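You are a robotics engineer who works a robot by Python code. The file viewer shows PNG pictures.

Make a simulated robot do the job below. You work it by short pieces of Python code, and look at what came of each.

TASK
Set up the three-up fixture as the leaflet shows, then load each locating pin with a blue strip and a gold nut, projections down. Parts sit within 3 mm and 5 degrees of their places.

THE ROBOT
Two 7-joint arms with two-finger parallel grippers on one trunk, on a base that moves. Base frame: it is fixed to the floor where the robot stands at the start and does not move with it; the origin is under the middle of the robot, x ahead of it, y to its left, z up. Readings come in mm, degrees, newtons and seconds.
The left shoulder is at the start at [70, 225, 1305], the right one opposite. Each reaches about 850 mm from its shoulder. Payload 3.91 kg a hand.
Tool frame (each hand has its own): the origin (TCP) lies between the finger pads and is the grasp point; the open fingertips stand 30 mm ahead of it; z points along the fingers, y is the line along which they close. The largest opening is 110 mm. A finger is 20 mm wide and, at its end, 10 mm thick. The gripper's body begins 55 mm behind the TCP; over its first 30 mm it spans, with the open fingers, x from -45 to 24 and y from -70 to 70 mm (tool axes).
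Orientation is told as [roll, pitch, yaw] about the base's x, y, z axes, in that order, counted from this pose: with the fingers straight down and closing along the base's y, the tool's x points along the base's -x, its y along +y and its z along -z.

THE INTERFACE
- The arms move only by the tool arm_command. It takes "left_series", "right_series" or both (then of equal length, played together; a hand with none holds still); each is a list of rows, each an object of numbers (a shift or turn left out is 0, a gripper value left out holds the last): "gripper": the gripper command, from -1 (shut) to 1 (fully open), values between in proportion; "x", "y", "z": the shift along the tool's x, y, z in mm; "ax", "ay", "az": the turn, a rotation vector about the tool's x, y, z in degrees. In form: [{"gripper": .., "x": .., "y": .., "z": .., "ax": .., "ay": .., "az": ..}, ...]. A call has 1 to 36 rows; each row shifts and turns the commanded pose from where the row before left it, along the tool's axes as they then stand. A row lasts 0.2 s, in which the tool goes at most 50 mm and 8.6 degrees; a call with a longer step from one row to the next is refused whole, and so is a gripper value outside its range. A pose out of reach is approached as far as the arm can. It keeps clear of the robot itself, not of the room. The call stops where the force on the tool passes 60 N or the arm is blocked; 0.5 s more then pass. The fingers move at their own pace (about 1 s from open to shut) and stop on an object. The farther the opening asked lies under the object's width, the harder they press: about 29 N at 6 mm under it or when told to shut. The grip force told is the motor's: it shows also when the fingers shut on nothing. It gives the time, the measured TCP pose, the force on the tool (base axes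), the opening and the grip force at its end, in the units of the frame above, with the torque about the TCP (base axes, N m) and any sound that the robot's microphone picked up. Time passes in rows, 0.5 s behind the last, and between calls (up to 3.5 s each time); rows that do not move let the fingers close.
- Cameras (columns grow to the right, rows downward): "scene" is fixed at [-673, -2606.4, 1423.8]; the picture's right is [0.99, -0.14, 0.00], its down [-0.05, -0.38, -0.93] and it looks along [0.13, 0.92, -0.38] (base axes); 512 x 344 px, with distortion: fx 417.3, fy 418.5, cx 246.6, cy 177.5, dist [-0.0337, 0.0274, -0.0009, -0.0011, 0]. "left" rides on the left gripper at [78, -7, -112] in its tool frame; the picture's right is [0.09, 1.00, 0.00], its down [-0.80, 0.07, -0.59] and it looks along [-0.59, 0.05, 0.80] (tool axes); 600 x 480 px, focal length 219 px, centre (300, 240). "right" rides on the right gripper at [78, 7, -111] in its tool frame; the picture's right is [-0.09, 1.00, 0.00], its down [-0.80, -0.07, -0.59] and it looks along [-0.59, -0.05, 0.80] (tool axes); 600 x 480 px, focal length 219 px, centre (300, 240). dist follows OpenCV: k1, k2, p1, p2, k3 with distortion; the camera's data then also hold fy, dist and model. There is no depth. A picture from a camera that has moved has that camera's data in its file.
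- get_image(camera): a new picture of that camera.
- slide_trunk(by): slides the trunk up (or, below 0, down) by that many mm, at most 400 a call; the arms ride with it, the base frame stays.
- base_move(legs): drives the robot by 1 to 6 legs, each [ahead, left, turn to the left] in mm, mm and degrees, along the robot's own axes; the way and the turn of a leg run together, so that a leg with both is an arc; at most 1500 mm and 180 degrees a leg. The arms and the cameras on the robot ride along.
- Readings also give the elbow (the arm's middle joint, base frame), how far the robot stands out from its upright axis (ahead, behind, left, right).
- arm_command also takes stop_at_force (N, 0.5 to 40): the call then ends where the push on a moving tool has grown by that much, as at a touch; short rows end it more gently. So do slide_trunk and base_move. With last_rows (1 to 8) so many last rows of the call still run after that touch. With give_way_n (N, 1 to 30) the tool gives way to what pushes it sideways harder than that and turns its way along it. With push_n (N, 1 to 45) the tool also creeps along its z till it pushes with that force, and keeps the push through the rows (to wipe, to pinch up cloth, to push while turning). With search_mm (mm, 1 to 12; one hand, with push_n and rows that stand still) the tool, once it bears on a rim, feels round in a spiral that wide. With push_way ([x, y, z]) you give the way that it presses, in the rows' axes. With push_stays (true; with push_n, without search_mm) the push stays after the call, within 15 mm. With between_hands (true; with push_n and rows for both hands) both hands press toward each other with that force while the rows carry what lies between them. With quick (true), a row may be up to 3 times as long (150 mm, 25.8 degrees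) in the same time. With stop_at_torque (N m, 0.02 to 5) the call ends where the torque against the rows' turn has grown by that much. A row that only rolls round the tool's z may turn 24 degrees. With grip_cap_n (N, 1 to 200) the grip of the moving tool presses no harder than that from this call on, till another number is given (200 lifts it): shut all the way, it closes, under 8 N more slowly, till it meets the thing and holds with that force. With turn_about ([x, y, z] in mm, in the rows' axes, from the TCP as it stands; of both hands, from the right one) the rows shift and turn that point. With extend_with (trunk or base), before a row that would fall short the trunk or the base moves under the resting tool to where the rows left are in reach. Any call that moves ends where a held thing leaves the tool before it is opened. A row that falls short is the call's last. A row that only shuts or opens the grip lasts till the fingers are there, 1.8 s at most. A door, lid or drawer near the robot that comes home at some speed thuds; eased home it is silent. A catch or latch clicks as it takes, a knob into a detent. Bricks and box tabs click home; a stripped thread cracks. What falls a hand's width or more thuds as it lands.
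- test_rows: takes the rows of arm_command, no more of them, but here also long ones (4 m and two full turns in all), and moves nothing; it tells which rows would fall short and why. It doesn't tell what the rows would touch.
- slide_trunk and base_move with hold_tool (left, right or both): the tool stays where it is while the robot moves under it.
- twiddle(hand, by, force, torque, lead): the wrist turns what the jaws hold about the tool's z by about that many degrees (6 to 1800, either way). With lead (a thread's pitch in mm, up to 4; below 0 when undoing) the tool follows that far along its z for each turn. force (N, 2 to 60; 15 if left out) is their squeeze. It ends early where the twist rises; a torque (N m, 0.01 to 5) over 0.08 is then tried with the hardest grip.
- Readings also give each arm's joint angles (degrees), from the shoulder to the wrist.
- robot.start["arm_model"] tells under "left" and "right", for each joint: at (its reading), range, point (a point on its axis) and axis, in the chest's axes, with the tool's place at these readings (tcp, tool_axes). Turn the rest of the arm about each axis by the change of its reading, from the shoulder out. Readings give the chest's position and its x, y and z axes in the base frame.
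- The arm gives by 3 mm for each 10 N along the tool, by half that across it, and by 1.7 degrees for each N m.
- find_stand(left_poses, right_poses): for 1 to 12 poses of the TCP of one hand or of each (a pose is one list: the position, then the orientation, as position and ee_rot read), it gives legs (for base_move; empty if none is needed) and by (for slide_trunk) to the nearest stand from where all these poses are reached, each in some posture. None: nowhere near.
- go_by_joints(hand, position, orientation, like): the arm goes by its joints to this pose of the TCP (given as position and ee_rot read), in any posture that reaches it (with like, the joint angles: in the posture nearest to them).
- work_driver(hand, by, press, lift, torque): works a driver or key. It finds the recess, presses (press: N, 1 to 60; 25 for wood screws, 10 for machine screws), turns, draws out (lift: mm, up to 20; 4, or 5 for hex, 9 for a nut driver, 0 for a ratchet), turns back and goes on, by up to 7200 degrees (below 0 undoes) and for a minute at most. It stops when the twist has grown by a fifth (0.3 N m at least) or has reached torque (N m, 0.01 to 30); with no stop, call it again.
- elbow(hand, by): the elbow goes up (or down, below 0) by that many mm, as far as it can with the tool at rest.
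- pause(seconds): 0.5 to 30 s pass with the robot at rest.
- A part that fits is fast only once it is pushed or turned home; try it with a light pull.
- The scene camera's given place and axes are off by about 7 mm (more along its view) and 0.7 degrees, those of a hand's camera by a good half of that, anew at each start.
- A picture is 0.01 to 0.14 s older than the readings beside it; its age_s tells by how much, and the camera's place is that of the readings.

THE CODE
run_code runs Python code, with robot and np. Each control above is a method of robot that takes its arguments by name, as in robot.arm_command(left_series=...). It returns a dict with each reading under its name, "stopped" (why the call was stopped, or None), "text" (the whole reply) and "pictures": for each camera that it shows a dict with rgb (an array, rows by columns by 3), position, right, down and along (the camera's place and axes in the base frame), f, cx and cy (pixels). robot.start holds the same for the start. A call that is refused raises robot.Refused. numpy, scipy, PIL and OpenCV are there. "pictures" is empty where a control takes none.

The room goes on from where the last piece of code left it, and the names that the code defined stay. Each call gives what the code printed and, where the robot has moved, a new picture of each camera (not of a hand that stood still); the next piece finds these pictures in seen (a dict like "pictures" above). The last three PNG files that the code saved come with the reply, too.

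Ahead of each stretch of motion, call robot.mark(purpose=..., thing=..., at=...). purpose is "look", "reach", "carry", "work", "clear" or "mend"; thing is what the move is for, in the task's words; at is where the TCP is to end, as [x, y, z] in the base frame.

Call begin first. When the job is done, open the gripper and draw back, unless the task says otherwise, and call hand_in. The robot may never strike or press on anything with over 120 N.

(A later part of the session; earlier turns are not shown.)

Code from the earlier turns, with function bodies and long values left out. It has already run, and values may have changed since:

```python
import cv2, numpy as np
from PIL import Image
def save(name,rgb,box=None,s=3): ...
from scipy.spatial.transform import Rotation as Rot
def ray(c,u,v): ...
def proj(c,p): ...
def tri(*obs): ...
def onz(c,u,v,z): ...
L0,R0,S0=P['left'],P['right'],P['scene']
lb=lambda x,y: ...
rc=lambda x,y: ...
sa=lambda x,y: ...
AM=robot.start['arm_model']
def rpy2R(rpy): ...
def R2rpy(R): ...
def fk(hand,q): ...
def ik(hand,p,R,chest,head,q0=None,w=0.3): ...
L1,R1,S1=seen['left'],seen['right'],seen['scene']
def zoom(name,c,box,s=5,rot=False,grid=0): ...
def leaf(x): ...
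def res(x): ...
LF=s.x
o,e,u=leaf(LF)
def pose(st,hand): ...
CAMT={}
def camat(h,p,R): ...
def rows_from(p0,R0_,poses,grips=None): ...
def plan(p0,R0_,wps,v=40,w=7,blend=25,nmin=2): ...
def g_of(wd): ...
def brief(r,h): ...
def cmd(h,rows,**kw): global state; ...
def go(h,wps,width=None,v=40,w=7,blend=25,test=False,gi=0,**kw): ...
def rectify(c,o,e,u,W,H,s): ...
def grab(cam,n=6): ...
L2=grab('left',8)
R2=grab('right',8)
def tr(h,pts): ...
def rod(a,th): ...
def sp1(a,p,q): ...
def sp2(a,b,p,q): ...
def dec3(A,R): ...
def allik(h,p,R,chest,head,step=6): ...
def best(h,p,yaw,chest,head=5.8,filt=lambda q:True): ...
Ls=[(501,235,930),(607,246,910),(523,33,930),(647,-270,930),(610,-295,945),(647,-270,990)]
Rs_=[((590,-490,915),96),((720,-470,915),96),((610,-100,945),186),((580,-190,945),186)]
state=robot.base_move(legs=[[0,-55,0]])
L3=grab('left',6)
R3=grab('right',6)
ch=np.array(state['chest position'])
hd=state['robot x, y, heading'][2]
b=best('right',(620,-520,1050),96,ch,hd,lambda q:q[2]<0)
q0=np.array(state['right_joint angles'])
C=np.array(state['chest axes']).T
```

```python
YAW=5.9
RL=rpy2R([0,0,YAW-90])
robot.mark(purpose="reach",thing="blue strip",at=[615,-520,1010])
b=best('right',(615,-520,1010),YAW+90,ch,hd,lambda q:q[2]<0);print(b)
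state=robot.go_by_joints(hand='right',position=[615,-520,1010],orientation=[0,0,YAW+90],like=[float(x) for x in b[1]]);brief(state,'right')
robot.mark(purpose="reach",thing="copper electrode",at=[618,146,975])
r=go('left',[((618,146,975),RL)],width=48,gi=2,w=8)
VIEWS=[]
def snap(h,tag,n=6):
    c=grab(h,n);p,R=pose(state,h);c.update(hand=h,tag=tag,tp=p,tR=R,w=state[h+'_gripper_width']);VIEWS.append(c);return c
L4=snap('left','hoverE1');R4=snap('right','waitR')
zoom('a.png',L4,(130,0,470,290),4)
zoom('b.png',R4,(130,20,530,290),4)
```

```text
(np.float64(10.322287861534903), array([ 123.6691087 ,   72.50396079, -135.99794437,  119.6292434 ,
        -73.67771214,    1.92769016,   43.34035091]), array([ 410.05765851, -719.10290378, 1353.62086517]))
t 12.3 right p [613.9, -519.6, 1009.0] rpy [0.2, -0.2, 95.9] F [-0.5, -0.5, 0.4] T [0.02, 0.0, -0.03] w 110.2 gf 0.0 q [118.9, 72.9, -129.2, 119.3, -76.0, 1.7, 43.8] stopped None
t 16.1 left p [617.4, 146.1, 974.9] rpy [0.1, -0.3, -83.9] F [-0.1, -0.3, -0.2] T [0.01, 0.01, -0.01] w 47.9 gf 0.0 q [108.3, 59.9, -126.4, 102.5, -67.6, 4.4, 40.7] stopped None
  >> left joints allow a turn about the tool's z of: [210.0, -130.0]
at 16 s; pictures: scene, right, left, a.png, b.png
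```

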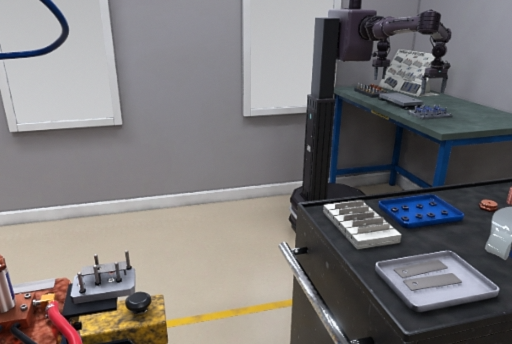

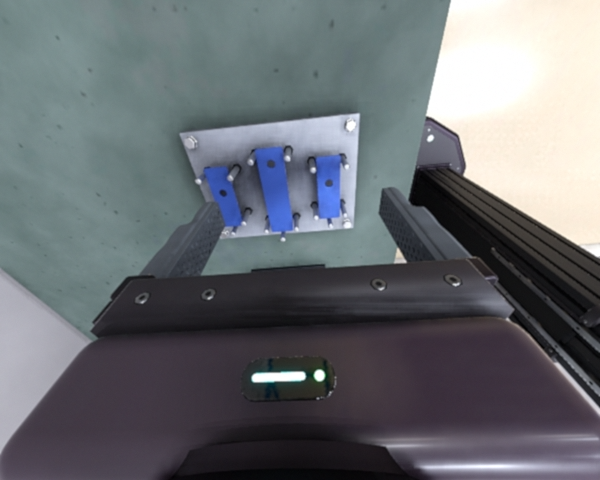

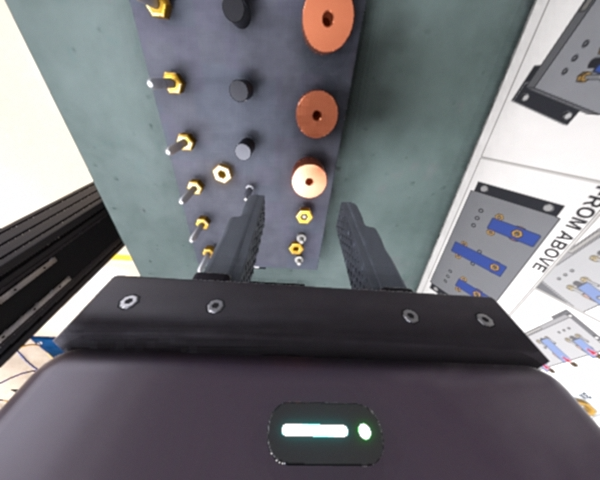

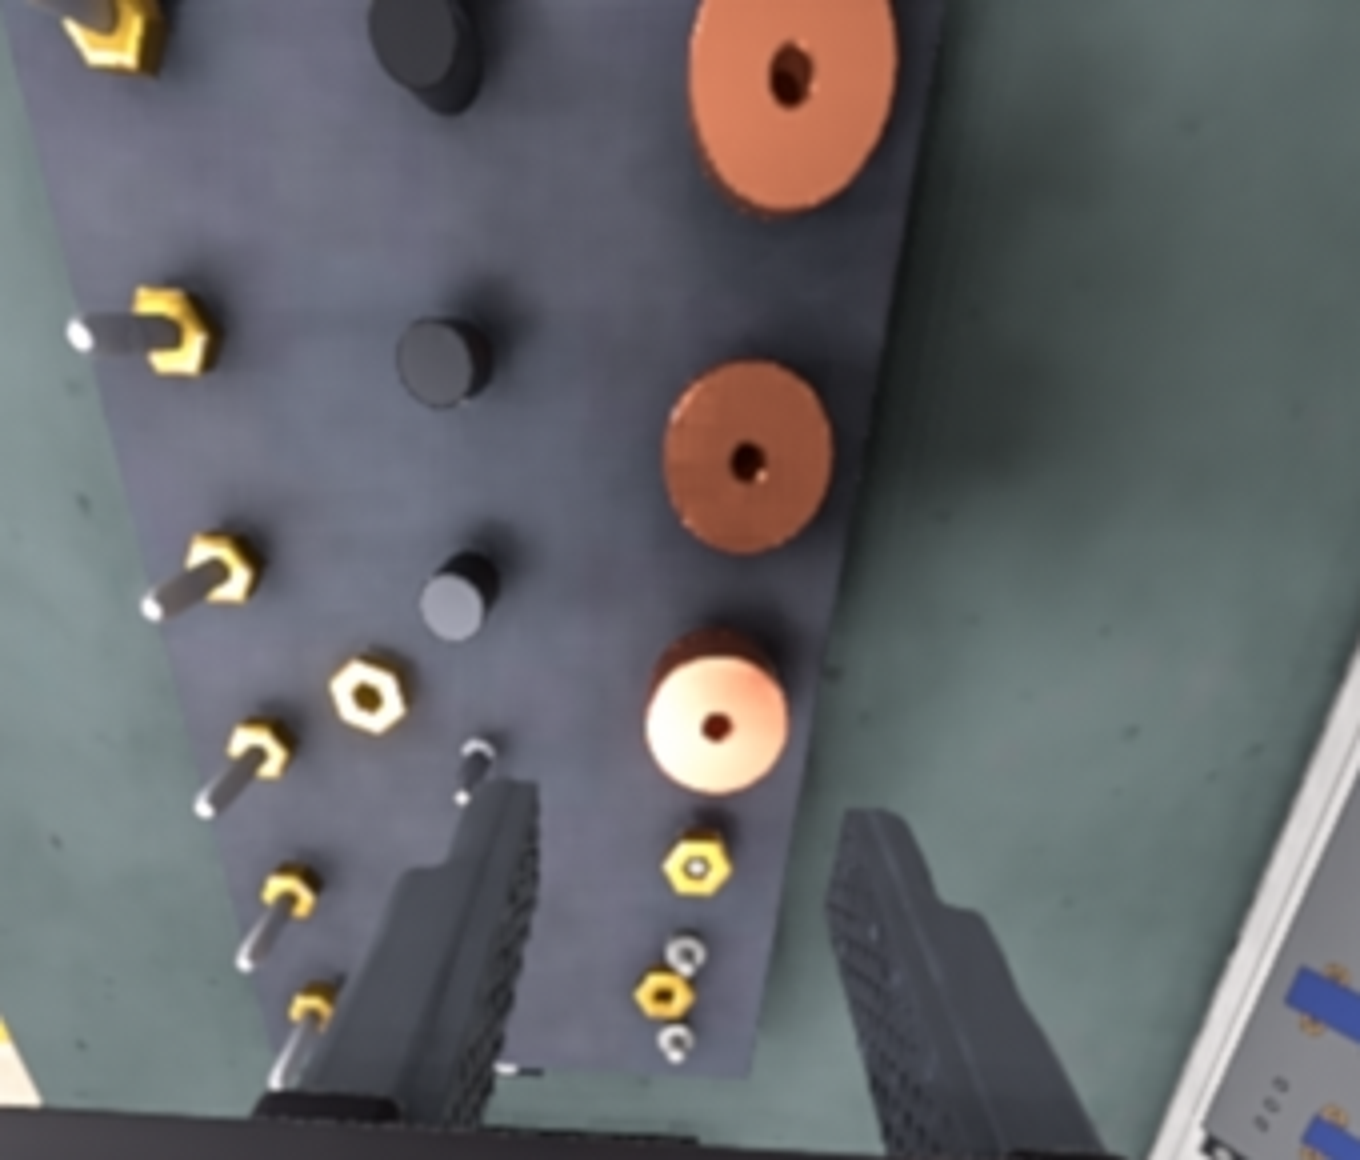

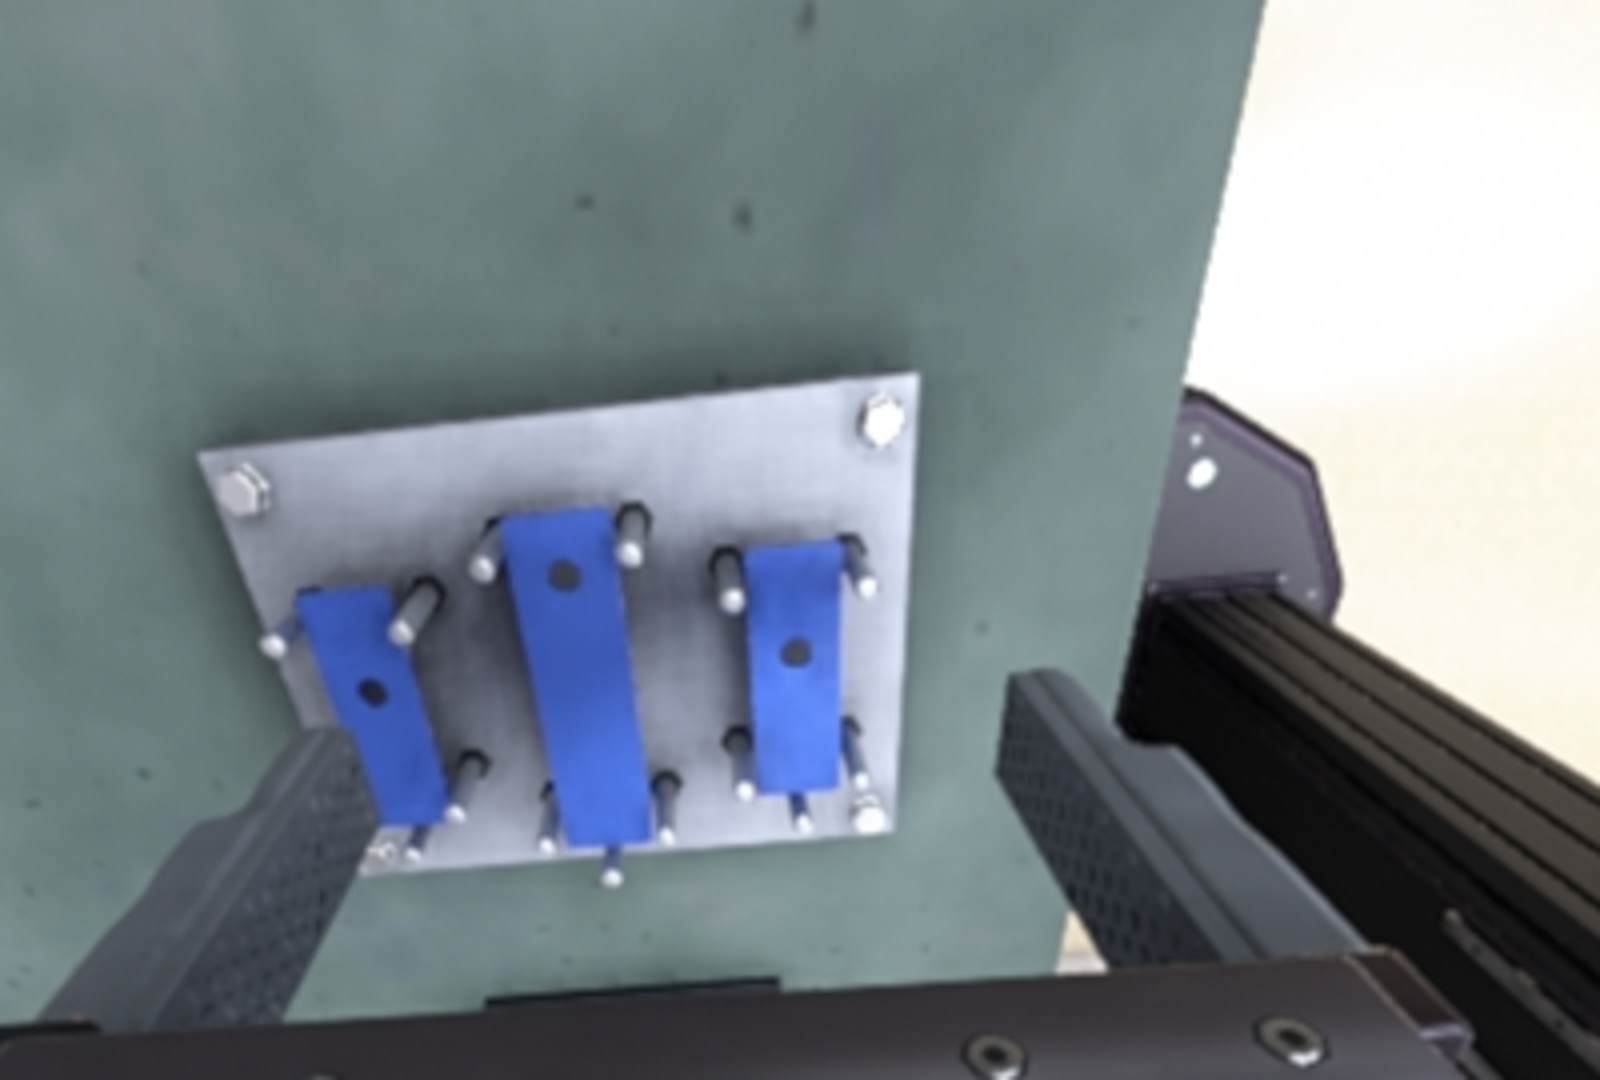

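```python
L4=snap('left','hoverE1b',16);VIEWS.pop(-3)
zoom('a.png',L4,(180,140,270,210),14)
zoom('b.png',L4,(240,155,370,275),10)
zoom('c.png',L4,(420,150,600,320),7)
```

```text
at 16 s; pictures: a.png, b.png, c.png
```

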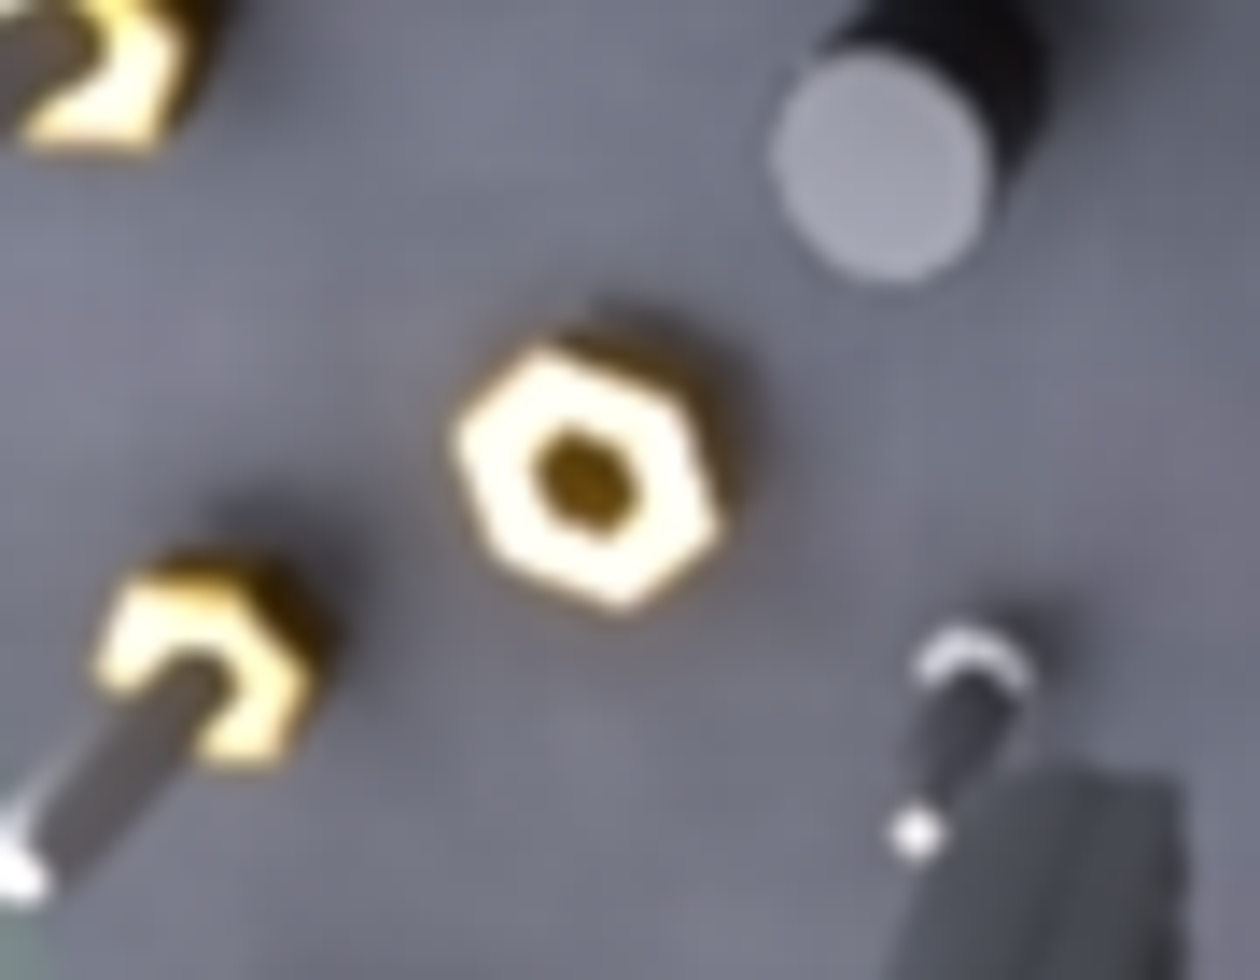

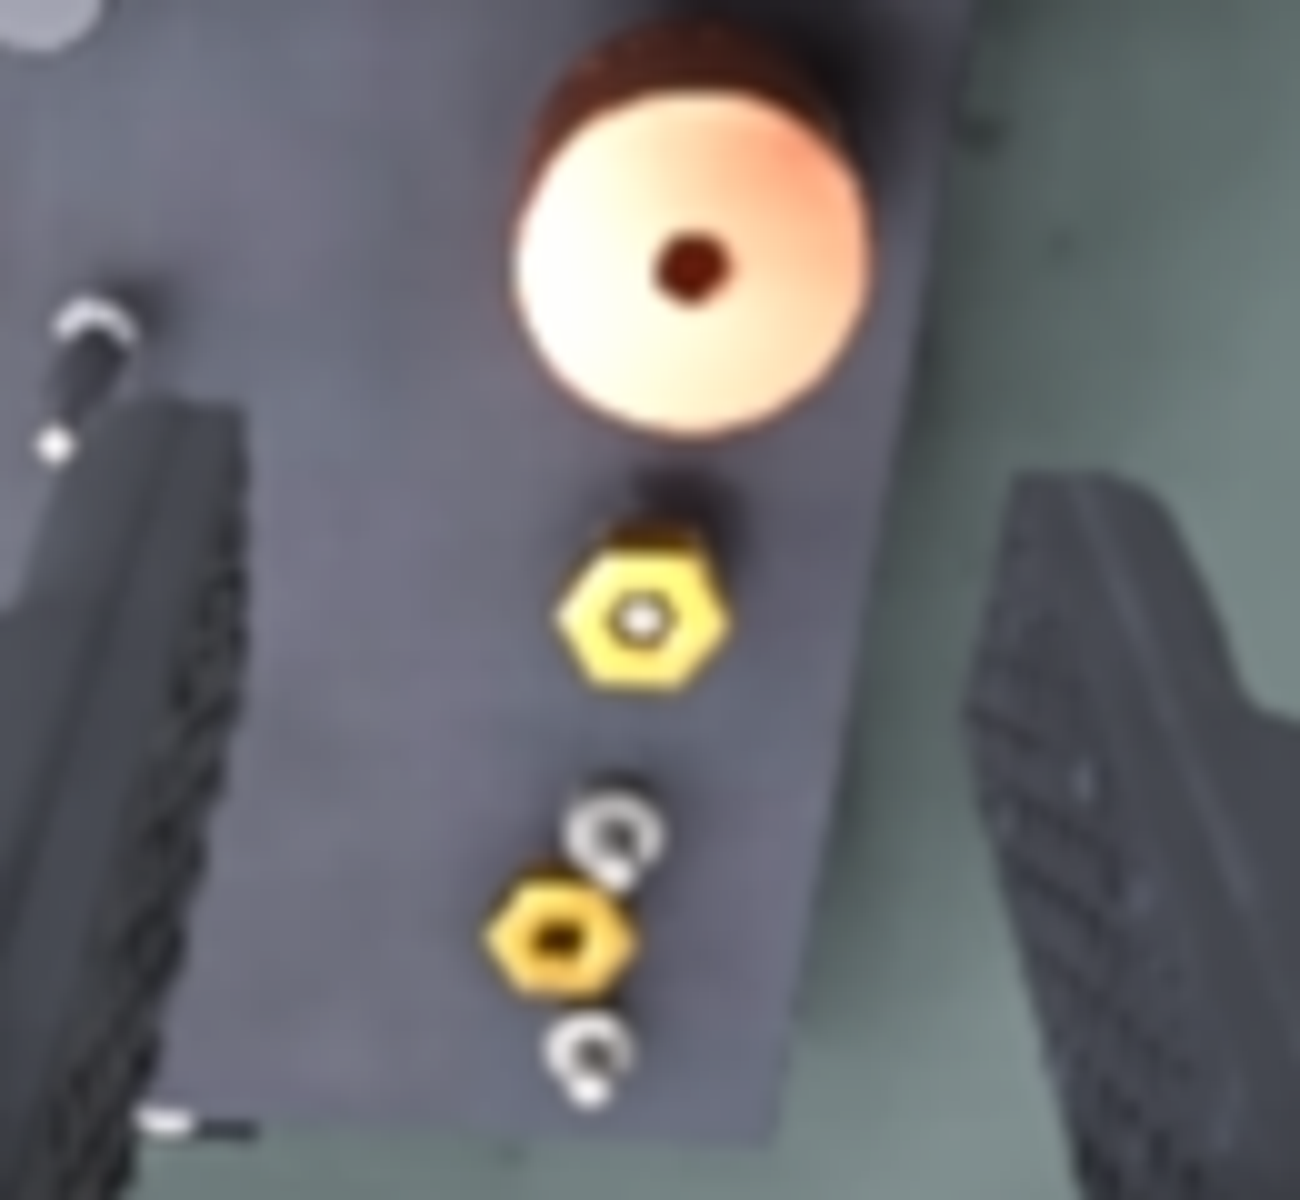

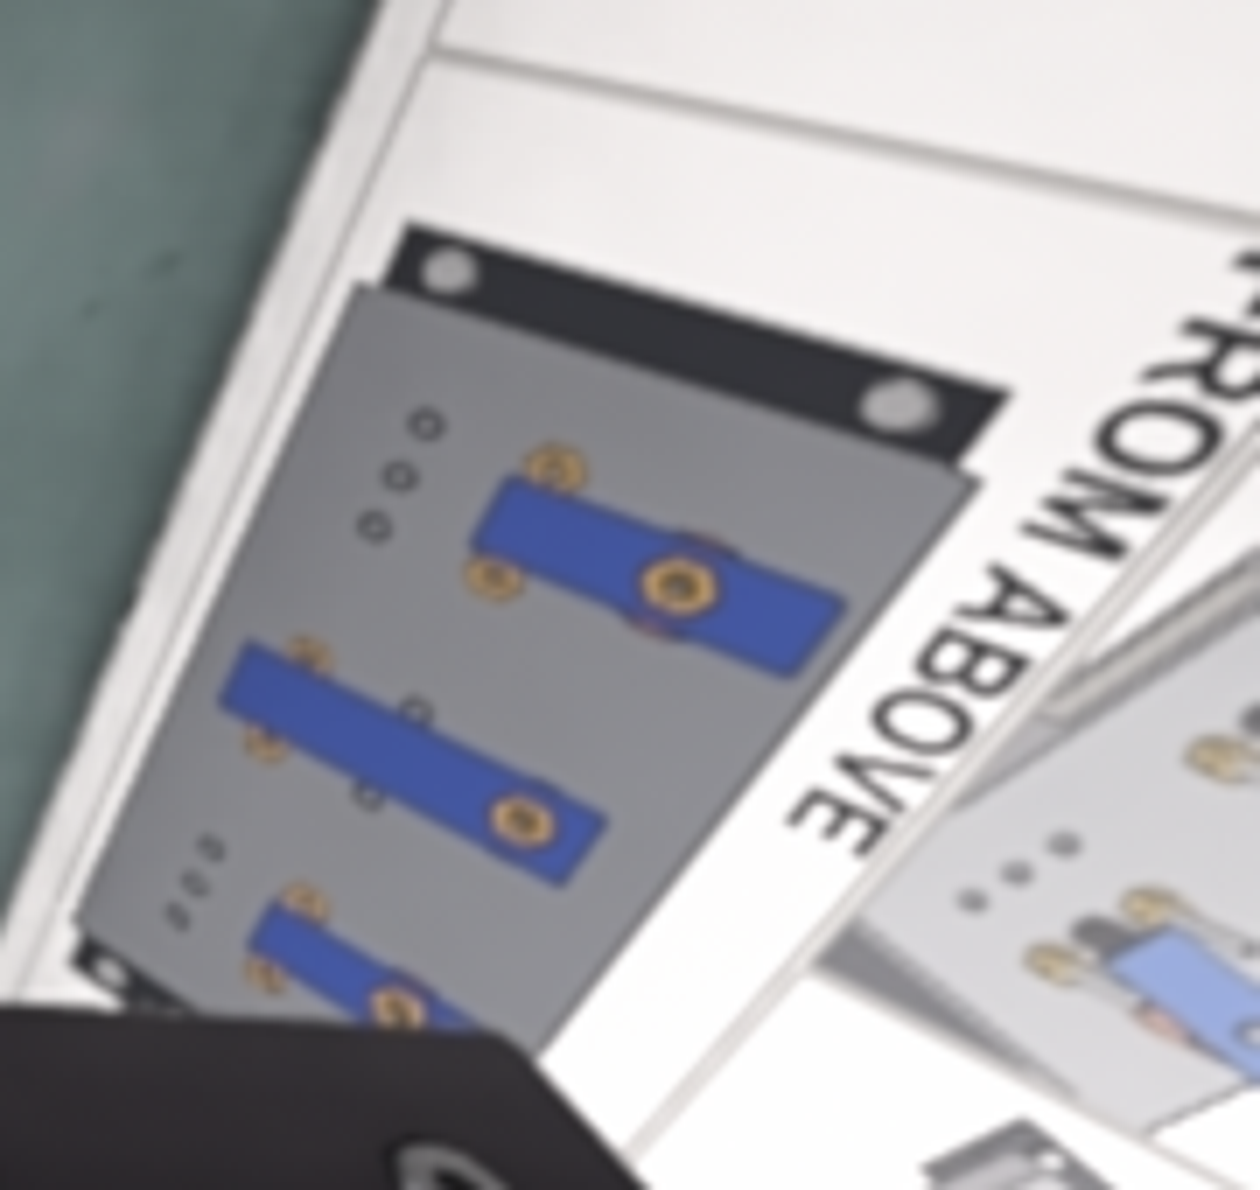

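```python
from scipy.ndimage import map_coordinates, gaussian_filter
def addview(c,h,tag,p,rpy,w=110):
    c=dict(c);c.update(hand=h,tag=tag,tp=np.array(p,float),tR=rpy2R(rpy),w=w);c['rgb']=np.asarray(c['rgb'],float);return c
V={v['tag']:v for v in VIEWS}
V['L4']=L4;V['R4']=R4;V.pop('hoverE1',None);V.pop('hoverE1b',None);V.pop('waitR',None)
V['L0']=addview(L0,'left','L0',[582.4,195.2,1210.8],[0,0,0]);V['R0']=addview(R0,'right','R0',[381.5,-226.3,1140.3],[-.1,.1,.1])
V['L1']=addview(L1,'left','L1',[750.8,80.3,1208.4],[0,.1,5.9]);V['R2']=addview(R2,'right','R2',[593,-360.2,1140.1],[-.05,.15,5.9])
V['L2']=addview(L2,'left','L2',[845.2,208.1,1150.9],[0,-27.9,10.1]);V['L3']=addview(L3,'left','L3',[852,150.6,1150.9],[.2,-27.9,10])
for k,v in V.items():
    A=np.array([v['right'],v['down'],v['along']]).T
    print(k,(v['tR'].T@(v['position']-v['tp'])).round(1),Rot.from_matrix(v['tR'].T@A@CAMT[v['hand']][1].T).as_rotvec(degrees=True).round(2))
print(R3['position'],state['text'])
def mkcam(pos,A): return dict(position=np.array(pos,float),right=A[:,0],down=A[:,1],along=A[:,2],f=218.8,cx=299.5,cy=239.5)
def givencam(v):
    A=np.array([v['right'],v['down'],v['along']]).T;return mkcam(v['position'],Rot.from_matrix(A).as_matrix())
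def topview(c,rgb,cen,half,s=6,yaw=0):
    """picture rectified on a level plane: up = +x, left = +y"""
    hx,hy=(half,half) if np.isscalar(half) else half
    a,b=np.meshgrid(hy-np.arange(0,2*hy,1/s),hx-np.arange(0,2*hx,1/s));cs,sn=np.cos(np.radians(yaw)),np.sin(np.radians(yaw))
    pts=np.stack([cen[0]+cs*b-sn*a,cen[1]+sn*b+cs*a,np.full_like(a,cen[2])],-1);uv=proj(c,pts).astype(np.float32)
    return np.clip(cv2.remap(np.asarray(rgb,np.float32),uv[...,0],uv[...,1],cv2.INTER_CUBIC),0,255).astype(np.uint8)
ims=[topview(givencam(v),v['rgb'],(605,-190,897),(85,160),3,YAW) for v in (V['L0'],V['R0'],V['R2'],R3)]
Image.fromarray(np.vstack([np.hstack(ims[:2]),np.hstack(ims[2:])])).save('a.png')
```

```text
L4 [  77.7   -7.  -110.6] [-0. -0.  0.]
R4 [  78.9    6.4 -112.2] [-0.02  0.03 -0.02]
L0 [  79.7   -5.4 -108.5] [ 0.09 -0.21 -0.13]
R0 [  78.2    6.3 -112. ] [-0.13  0.01  0.02]
L1 [  77.1   -6.4 -110.5] [-0. -0.  0.]
R2 [  79.9    6.8 -111.4] [ 0.04 -0.01 -0.01]
L2 [  77.5   -6.5 -108.4] [-0.03 -0.08 -0.14]
L3 [  78.8   -6.8 -110.3] [ 0.21 -0.12 -0.  ]
[ 520.3 -419.8 1251.4] clock: 16.1
left_position: [617.4, 146.1, 974.9]
left_ee_rot: [0.1, -0.3, -83.9]
left_force: [-0.1, -0.3, -0.2]
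left_ft_torque: [0.01, 0.01, -0.01]
left_gripper_width: 47.9
left_grip_force: 0.0
left_joint angles: [108.3, 59.9, -126.4, 102.5, -67.6, 4.4, 40.7]
left_elbow: [375.7, 272.3, 1345.5]
right_position: [614.1, -519.4, 1009.4]
right_ee_rot: [0.2, -0.1, 95.9]
right_force: [0.5, 0.0, 0.9]
right_ft_torque: [-0.01, 0.01, -0.01]
right_gripper_width: 110.2
right_grip_force: 0.0
right_joint angles: [118.7, 72.7, -129.2, 119.1, -75.8, 1.7, 43.7]
right_elbow: [413.9, -716.5, 1347.2]
left joints allow a turn about the tool's z of: [210.0, -130.0]
trunk travel left (down, up): [-801.0, 139.0]
robot x, y, heading: [195.7, -226.8, 5.9]
stands out: [514.0, 265.0, 554.0, 582.0]
chest position: [200.9, -228.2, 1305.9]
chest axes: [[0.9947, 0.1026, -0.0036], [-0.1026, 0.9947, 0.0001], [0.0036, 0.0003, 1.0]]
at 16 s; pictures: a.png
```

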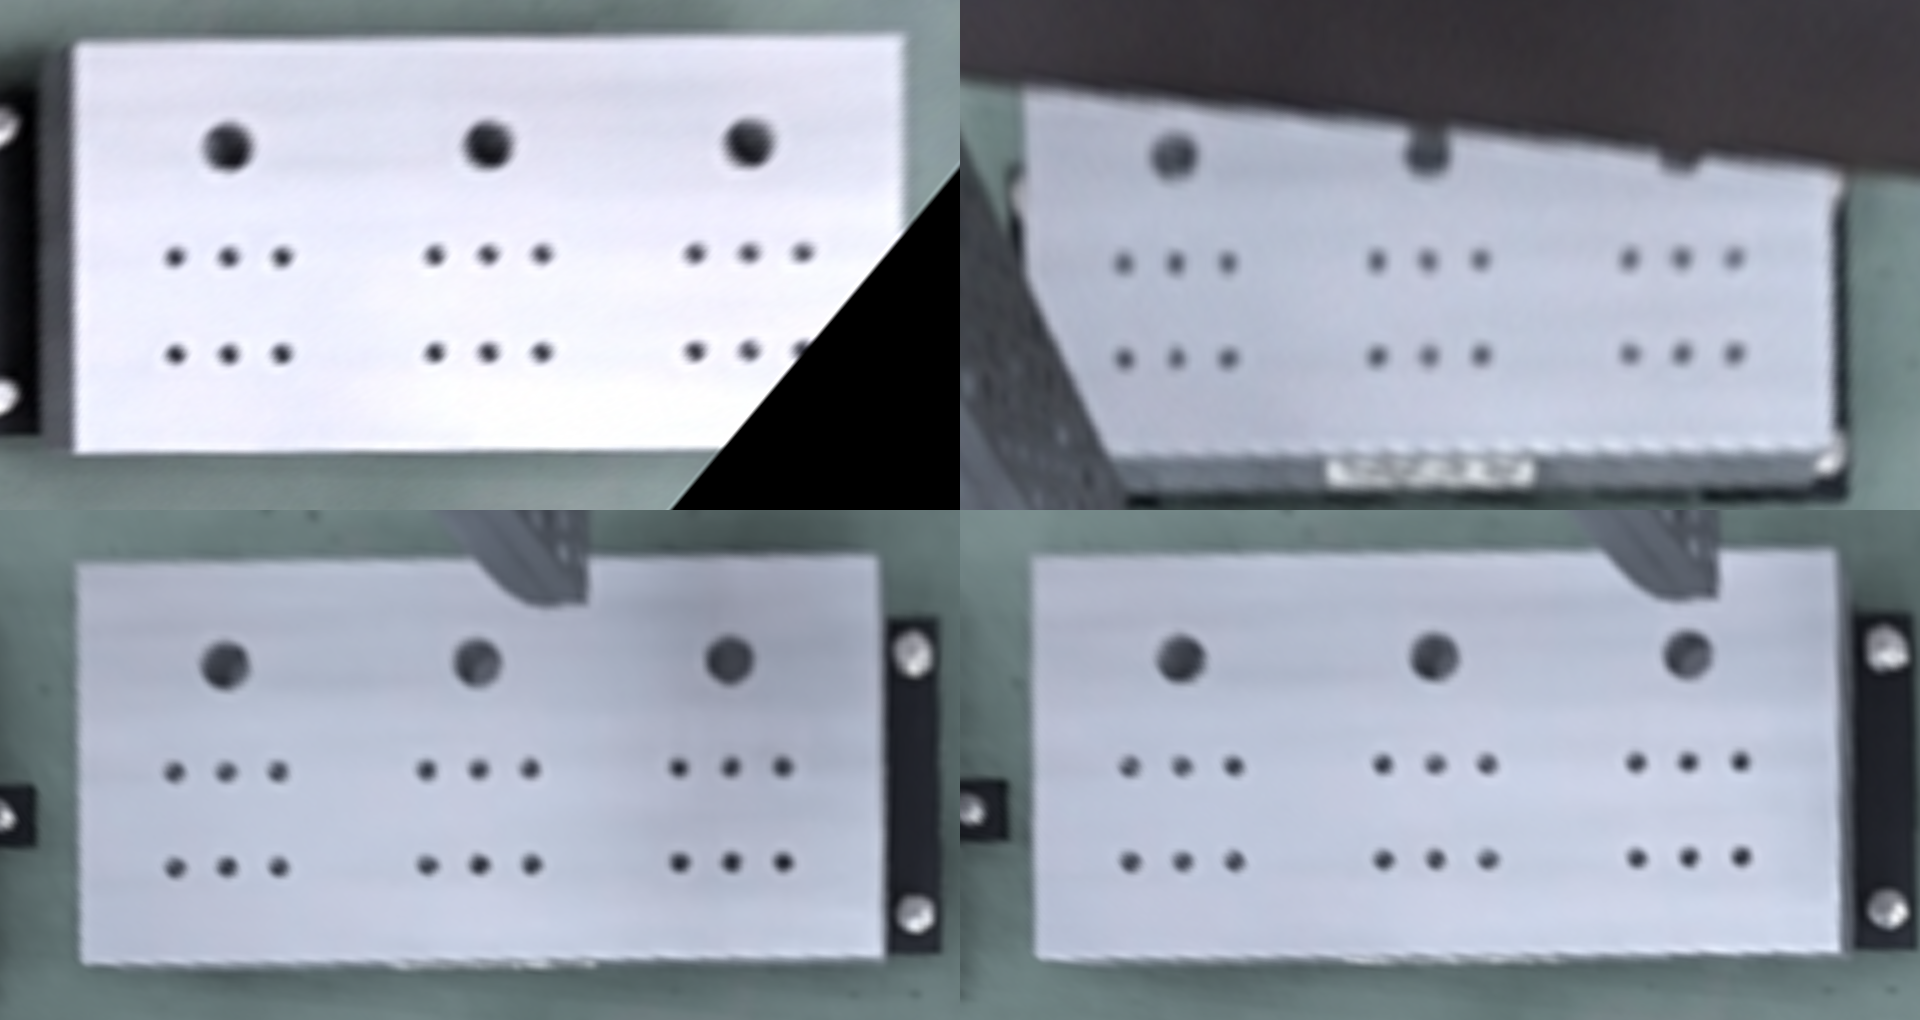

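```python
V['R3']=addview(R3,'right','R3',np.array(R3['position'])-rpy2R([0,0.1,5.9])@np.array([79,6.5,-111.8]),[0,0.1,5.9])
def chan(rgb,mode):
    a=np.asarray(rgb,float)
    if mode=='gray':return a.mean(2)
    if mode=='red':return a[...,0]
    if mode=='rb':return a[...,0]-a[...,2]
    if mode=='blue':return a[...,2]
    if mode=='br':return a[...,2]-a[...,0]
def samp(c,img,pts):
    uv=proj(c,pts);return map_coordinates(img,[uv[...,1],uv[...,0]],order=1,mode='nearest'),uv
def findcirc(c,rgb,cen,r,pol=1,search=4,mode='gray',arc=None,band=None):
    """level circle near cen; pol=+1 dark inside, -1 bright inside. gives centre (3d), radius, rms, contrast"""
    img=chan(rgb,mode);cen=np.array(cen,float)
    px=np.linalg.norm(cen-c['position'])/c['f']
    th=np.radians(np.arange(0,360,7.5) if arc is None else np.linspace(arc[0],arc[1],40));D=np.stack([np.cos(th),np.sin(th),0*th],-1)
    uv=proj(c,cen)
    if not(2<uv[0]<597 and 2<uv[1]<477):return None
    d=min(px*.9,r*.6)
    if search>0:
        g=np.arange(-search,search+.01,.4);X,Y=np.meshgrid(g,g);C=cen+np.stack([X,Y,0*X],-1).reshape(-1,1,3)
        df=pol*(samp(c,img,C+D*(r+d))[0]-samp(c,img,C+D*(r-d))[0]);sc=(np.sign(df)*np.sqrt(abs(df))).mean(1)
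        cen=C[sc.argmax(),0]
    band=band or min(1.8*px,r*.8)
    for it in range(3):
        t=np.linspace(-band,band,25);I,uv=samp(c,img,cen+D[:,None]*(r+t)[None,:,None])
        G=np.maximum(pol*np.diff(I,axis=1),0);tm=(t[1:]+t[:-1])/2;con=G.sum(1);G=G**2
        ok=(con>max(5,.3*np.median(con)))&(uv[...,0].min(1)>0)&(uv[...,0].max(1)<599)&(uv[...,1].min(1)>0)
        if ok.sum()<12:return None
        e_=(G*tm).sum(1)[ok]/G.sum(1)[ok];M=np.c_[D[ok,:2],np.ones(ok.sum())];w_=np.ones(ok.sum())
        for k in range(5):
            x=np.linalg.lstsq(M*w_[:,None],e_*w_,rcond=None)[0];rs=e_-M@x;w_=1/np.sqrt(1+(rs/(.15*px))**2)
        cen=cen+[x[0],x[1],0];r=r+x[2]*(1 if it<2 else 1)
    return cen,r,float(np.sqrt(np.mean(rs**2))),float(np.median(con))
PL=np.array([637.,-184.5,897.,6.3,85,35.5,67.5,17.5])   # middle big hole x,y,z, yaw, pitch, row1,row2,side
def hole(name,PL_=None):
    x=PL if PL_ is None else PL_;s_=int(name[1])-2;a=np.radians(x[3]);f=np.array([np.cos(a),np.sin(a),0]);l=np.array([-f[1],f[0],0])
    p=x[:3]-s_*x[4]*l            # station 1 = left, 3 = right
    if name[0]=='H':return p
    return p-f*(x[5] if name[0]=='a' else x[6])+l*x[7]*{'l':1,'m':0,'r':-1}[name[2]]
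HN=['H1','H2','H3']+[a+s_+b for a in'ab' for s_ in'123' for b in'lmr']
OBS=[]
def addobs(tag,name,c,res,sig=.2):
    global OBS
    OBS=[o_ for o_ in OBS if (o_[0],o_[1])!=(tag,name)];OBS.append((tag,name,proj(c,res[0] if isinstance(res,tuple) else res),sig))
for tag,skip in(('L0',['b3r']),('R0',['H2','H3']),('R2',[]),('R3',[])):
    c=givencam(V[tag]);out=[]
    for nme in HN:
        if nme in skip:continue
        f=findcirc(c,V[tag]['rgb'],hole(nme),8 if nme[0]=='H' else 3.4,1,7)
        if f and f[3]>25:addobs(tag,nme,c,f);out.append((nme,(f[0]-hole(nme))[:2].round(1).tolist(),round(f[1],1)))
    print(tag,out)
PT={'E1':np.array([618,146,897.]),'E2':np.array([612.8,196,897.]),'E3':np.array([607,246,897.])}
for tag in('L0','L1','L4','R0'):
    c=givencam(V[tag])
    for nme in PT:
        f=findcirc(c,V[tag]['rgb'],PT[nme],15,-1,6,'red');f2=findcirc(c,V[tag]['rgb'],f[0],3.2,1,2,'red')
        print(tag,nme,f[0].round(1),np.round(f[1:],2),f2 and (f2[0].round(1),np.round(f2[1:],2)))
```

```text
L0 [('H1', [4.4, -2.6], np.float64(7.6)), ('H2', [4.8, -4.4], np.float64(7.5)), ('H3', [5.0, -6.3], np.float64(7.6)), ('a1l', [3.4, -2.3], np.float64(2.7)), ('a1m', [3.3, -2.7], np.float64(2.8)), ('a1r', [3.2, -3.1], np.float64(2.6)), ('a2l', [3.5, -3.9], np.float64(2.7)), ('a2m', [3.8, -4.2], np.float64(2.8)), ('a2r', [3.8, -4.6], np.float64(2.8)), ('a3l', [3.8, -5.7], np.float64(2.8)), ('a3m', [3.9, -6.2], np.float64(2.8)), ('a3r', [3.8, -6.6], np.float64(2.8)), ('b1l', [3.0, -2.4], np.float64(2.6)), ('b1m', [2.9, -2.6], np.float64(2.7)), ('b1r', [3.0, -2.8], np.float64(2.8)), ('b2l', [3.1, -3.7], np.float64(2.7)), ('b2m', [3.1, -4.1], np.float64(2.8)), ('b2r', [3.1, -4.5], np.float64(2.8)), ('b3l', [3.2, -5.6], np.float64(2.8)), ('b3m', [3.3, -6.0], np.float64(2.9))]
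R0 [('H1', [0.8, 1.7], np.float64(7.4)), ('a1l', [0.6, 1.2], np.float64(3.0)), ('a1m', [1.0, 1.2], np.float64(2.7)), ('a1r', [1.1, 1.6], np.float64(2.9)), ('a2l', [1.1, 1.8], np.float64(2.7)), ('a2m', [1.3, 2.4], np.float64(3.0)), ('a2r', [1.1, 2.3], np.float64(3.0)), ('a3l', [0.9, 2.5], np.float64(2.6)), ('a3m', [1.6, 2.8], np.float64(3.0)), ('a3r', [1.3, 2.7], np.float64(3.1)), ('b1l', [1.2, 1.0], np.float64(2.8)), ('b1m', [1.0, 1.2], np.float64(2.8)), ('b1r', [0.9, 1.4], np.float64(2.8)), ('b2l', [1.4, 1.7], np.float64(2.8)), ('b2m', [1.3, 2.2], np.float64(3.0)), ('b2r', [1.1, 2.2], np.float64(3.0)), ('b3l', [1.3, 2.6], np.float64(3.1)), ('b3m', [1.1, 2.7], np.float64(3.0)), ('b3r', [1.5, 2.8], np.float64(3.0))]
R2 [('H1', [1.5, -2.1], np.float64(7.7)), ('H2', [1.8, -1.1], np.float64(7.8)), ('H3', [2.0, -0.1], np.float64(7.8)), ('a1l', [1.6, -2.4], np.float64(3.0)), ('a1m', [1.5, -2.2], np.float64(3.0)), ('a1r', [1.6, -1.9], np.float64(3.0)), ('a2l', [1.7, -1.4], np.float64(2.8)), ('a2m', [1.7, -1.3], np.float64(2.8)), ('a2r', [1.8, -1.0], np.float64(2.8)), ('a3l', [1.7, -0.5], np.float64(2.5)), ('a3m', [1.8, -0.3], np.float64(2.7)), ('a3r', [1.8, -0.1], np.float64(2.9)), ('b1l', [1.8, -2.5], np.float64(3.0)), ('b1m', [2.0, -2.2], np.float64(2.9)), ('b1r', [1.7, -2.0], np.float64(2.8)), ('b2l', [2.0, -1.5], np.float64(2.9)), ('b2m', [2.0, -1.3], np.float64(2.9)), ('b2r', [2.0, -1.2], np.float64(2.9)), ('b3l', [2.2, -0.5], np.float64(2.8)), ('b3m', [2.2, -0.3], np.float64(2.8)), ('b3r', [2.0, -0.0], np.float64(2.6))]
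R3 [('H1', [3.6, -0.4], np.float64(7.6)), ('H2', [3.6, 0.0], np.float64(7.8)), ('H3', [3.7, 0.6], np.float64(7.9)), ('a1l', [3.4, -0.7], np.float64(3.2)), ('a1m', [3.4, -0.6], np.float64(2.9)), ('a1r', [3.3, -0.3], np.float64(2.8)), ('a2l', [3.4, -0.0], np.float64(2.8)), ('a2m', [3.3, -0.0], np.float64(2.9)), ('a2r', [3.3, 0.2], np.float64(3.0)), ('a3l', [3.4, 0.6], np.float64(2.9)), ('a3m', [3.4, 0.7], np.float64(2.7)), ('a3r', [3.4, 0.9], np.float64(2.6)), ('b1l', [3.6, -0.6], np.float64(3.0)), ('b1m', [3.6, -0.6], np.float64(2.9)), ('b1r', [3.5, -0.4], np.float64(3.0)), ('b2l', [3.6, -0.1], np.float64(2.9)), ('b2m', [3.7, 0.2], np.float64(2.9)), ('b2r', [3.4, 0.1], np.float64(3.0)), ('b3l', [3.5, 0.5], np.float64(2.8)), ('b3m', [3.7, 0.7], np.float64(2.7)), ('b3r', [3.8, 0.8], np.float64(2.8))]
L0 E1 [620.7 146.  897. ] [1.5850e+01 1.1000e-01 1.6289e+02] (array([620.9, 145.9, 897. ]), array([2.6400e+00, 9.0000e-02, 1.2175e+02]))
L0 E2 [615.  196.6 897. ] [ 15.71   0.18 155.7 ] (array([614.9, 196.3, 897. ]), array([2.7300e+00, 8.0000e-02, 1.0477e+02]))
L0 E3 [609.2 247.2 897. ] [ 15.73   0.16 134.4 ] (array([609. , 247.1, 897. ]), array([2.570e+00, 6.000e-02, 9.112e+01]))
L1 E1 [619.3 148.9 897. ] [1.545e+01 1.400e-01 1.597e+02] (array([619.1, 148.9, 897. ]), array([2.8300e+00, 1.3000e-01, 1.6106e+02]))
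L1 E2 [613.8 199.4 897. ] [ 15.43   0.19 141.29] (array([613.6, 199.4, 897. ]), array([  2.79,   0.22, 144.62]))
L1 E3 [608.2 249.6 897. ] [ 15.51   0.21 117.62] (array([608.2, 249.5, 897. ]), array([2.6600e+00, 9.0000e-02, 1.2332e+02]))
L4 E1 [625.  150.9 897. ] [1.581e+01 1.300e-01 1.515e+02] (array([625. , 150.9, 897. ]), array([3.1400e+00, 1.1000e-01, 1.5944e+02]))
L4 E2 [619.5 202.7 897. ] [15.81  0.15 98.45] (array([619.5, 202.7, 897. ]), array([  3.15,   0.2 , 110.02]))
L4 E3 [613.9 254.5 897. ] [1.5690e+01 9.0000e-02 1.3843e+02] (array([613.7, 254.4, 897. ]), array([3.3600e+00, 1.4000e-01, 1.4022e+02]))
R0 E1 [619.2 148.6 897. ] [15.96  0.58 80.97] (array([618.8, 147.6, 897. ]), array([ 2.85,  0.24, 32.88]))
R0 E2 [613.7 198.8 897. ] [15.64  0.83 70.46] (array([612.3, 197.7, 897. ]), array([ 2.69,  0.39, 28.82]))
R0 E3 [607.8 247.6 897. ] [15.56  0.8  65.09] (array([608.5, 247.6, 897. ]), array([ 2.2 ,  0.4 , 37.72]))
at 16 s; pictures: none, as the robot has not moved
```

```python
def tiles(name,items,s=14,cols=2):
    ims=[]
    for c,(x0,y0,x1,y1) in items:
        a=np.asarray(c['rgb'],float)[y0:y1,x0:x1];a=(a-a.min())/(a.max()-a.min());a=(a**.7*255).astype(np.uint8)
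        a=cv2.resize(a,None,fx=s,fy=s,interpolation=cv2.INTER_CUBIC).copy()
        for x in range(x0,x1):
            if x%10==0:cv2.line(a,(int((x-x0+.5)*s),0),(int((x-x0+.5)*s),12),(255,0,0),1);cv2.putText(a,str(x),(int((x-x0+.5)*s)+2,24),0,.45,(255,0,0),1)
        for y in range(y0,y1):
            if y%10==0:cv2.line(a,(0,int((y-y0+.5)*s)),(12,int((y-y0+.5)*s)),(255,0,0),1);cv2.putText(a,str(y),(14,int((y-y0+.5)*s)+4),0,.45,(255,0,0),1)
        ims.append(a)
    while len(ims)%cols:ims.append(ims[0]*0)
    Image.fromarray(np.vstack([np.hstack(ims[i:i+cols]) for i in range(0,len(ims),cols)])).save(name)
tiles('a.png',[(L3,(185,185,235,235)),(L3,(365,195,415,245)),(L4,(235,185,285,235)),(L4,(320,195,370,245))])
tiles('b.png',[(R3,(190,195,240,245)),(R3,(365,180,415,230)),(R4,(190,195,240,245)),(R4,(365,180,415,230))])
```

```text
at 16 s; pictures: a.png, b.png
```

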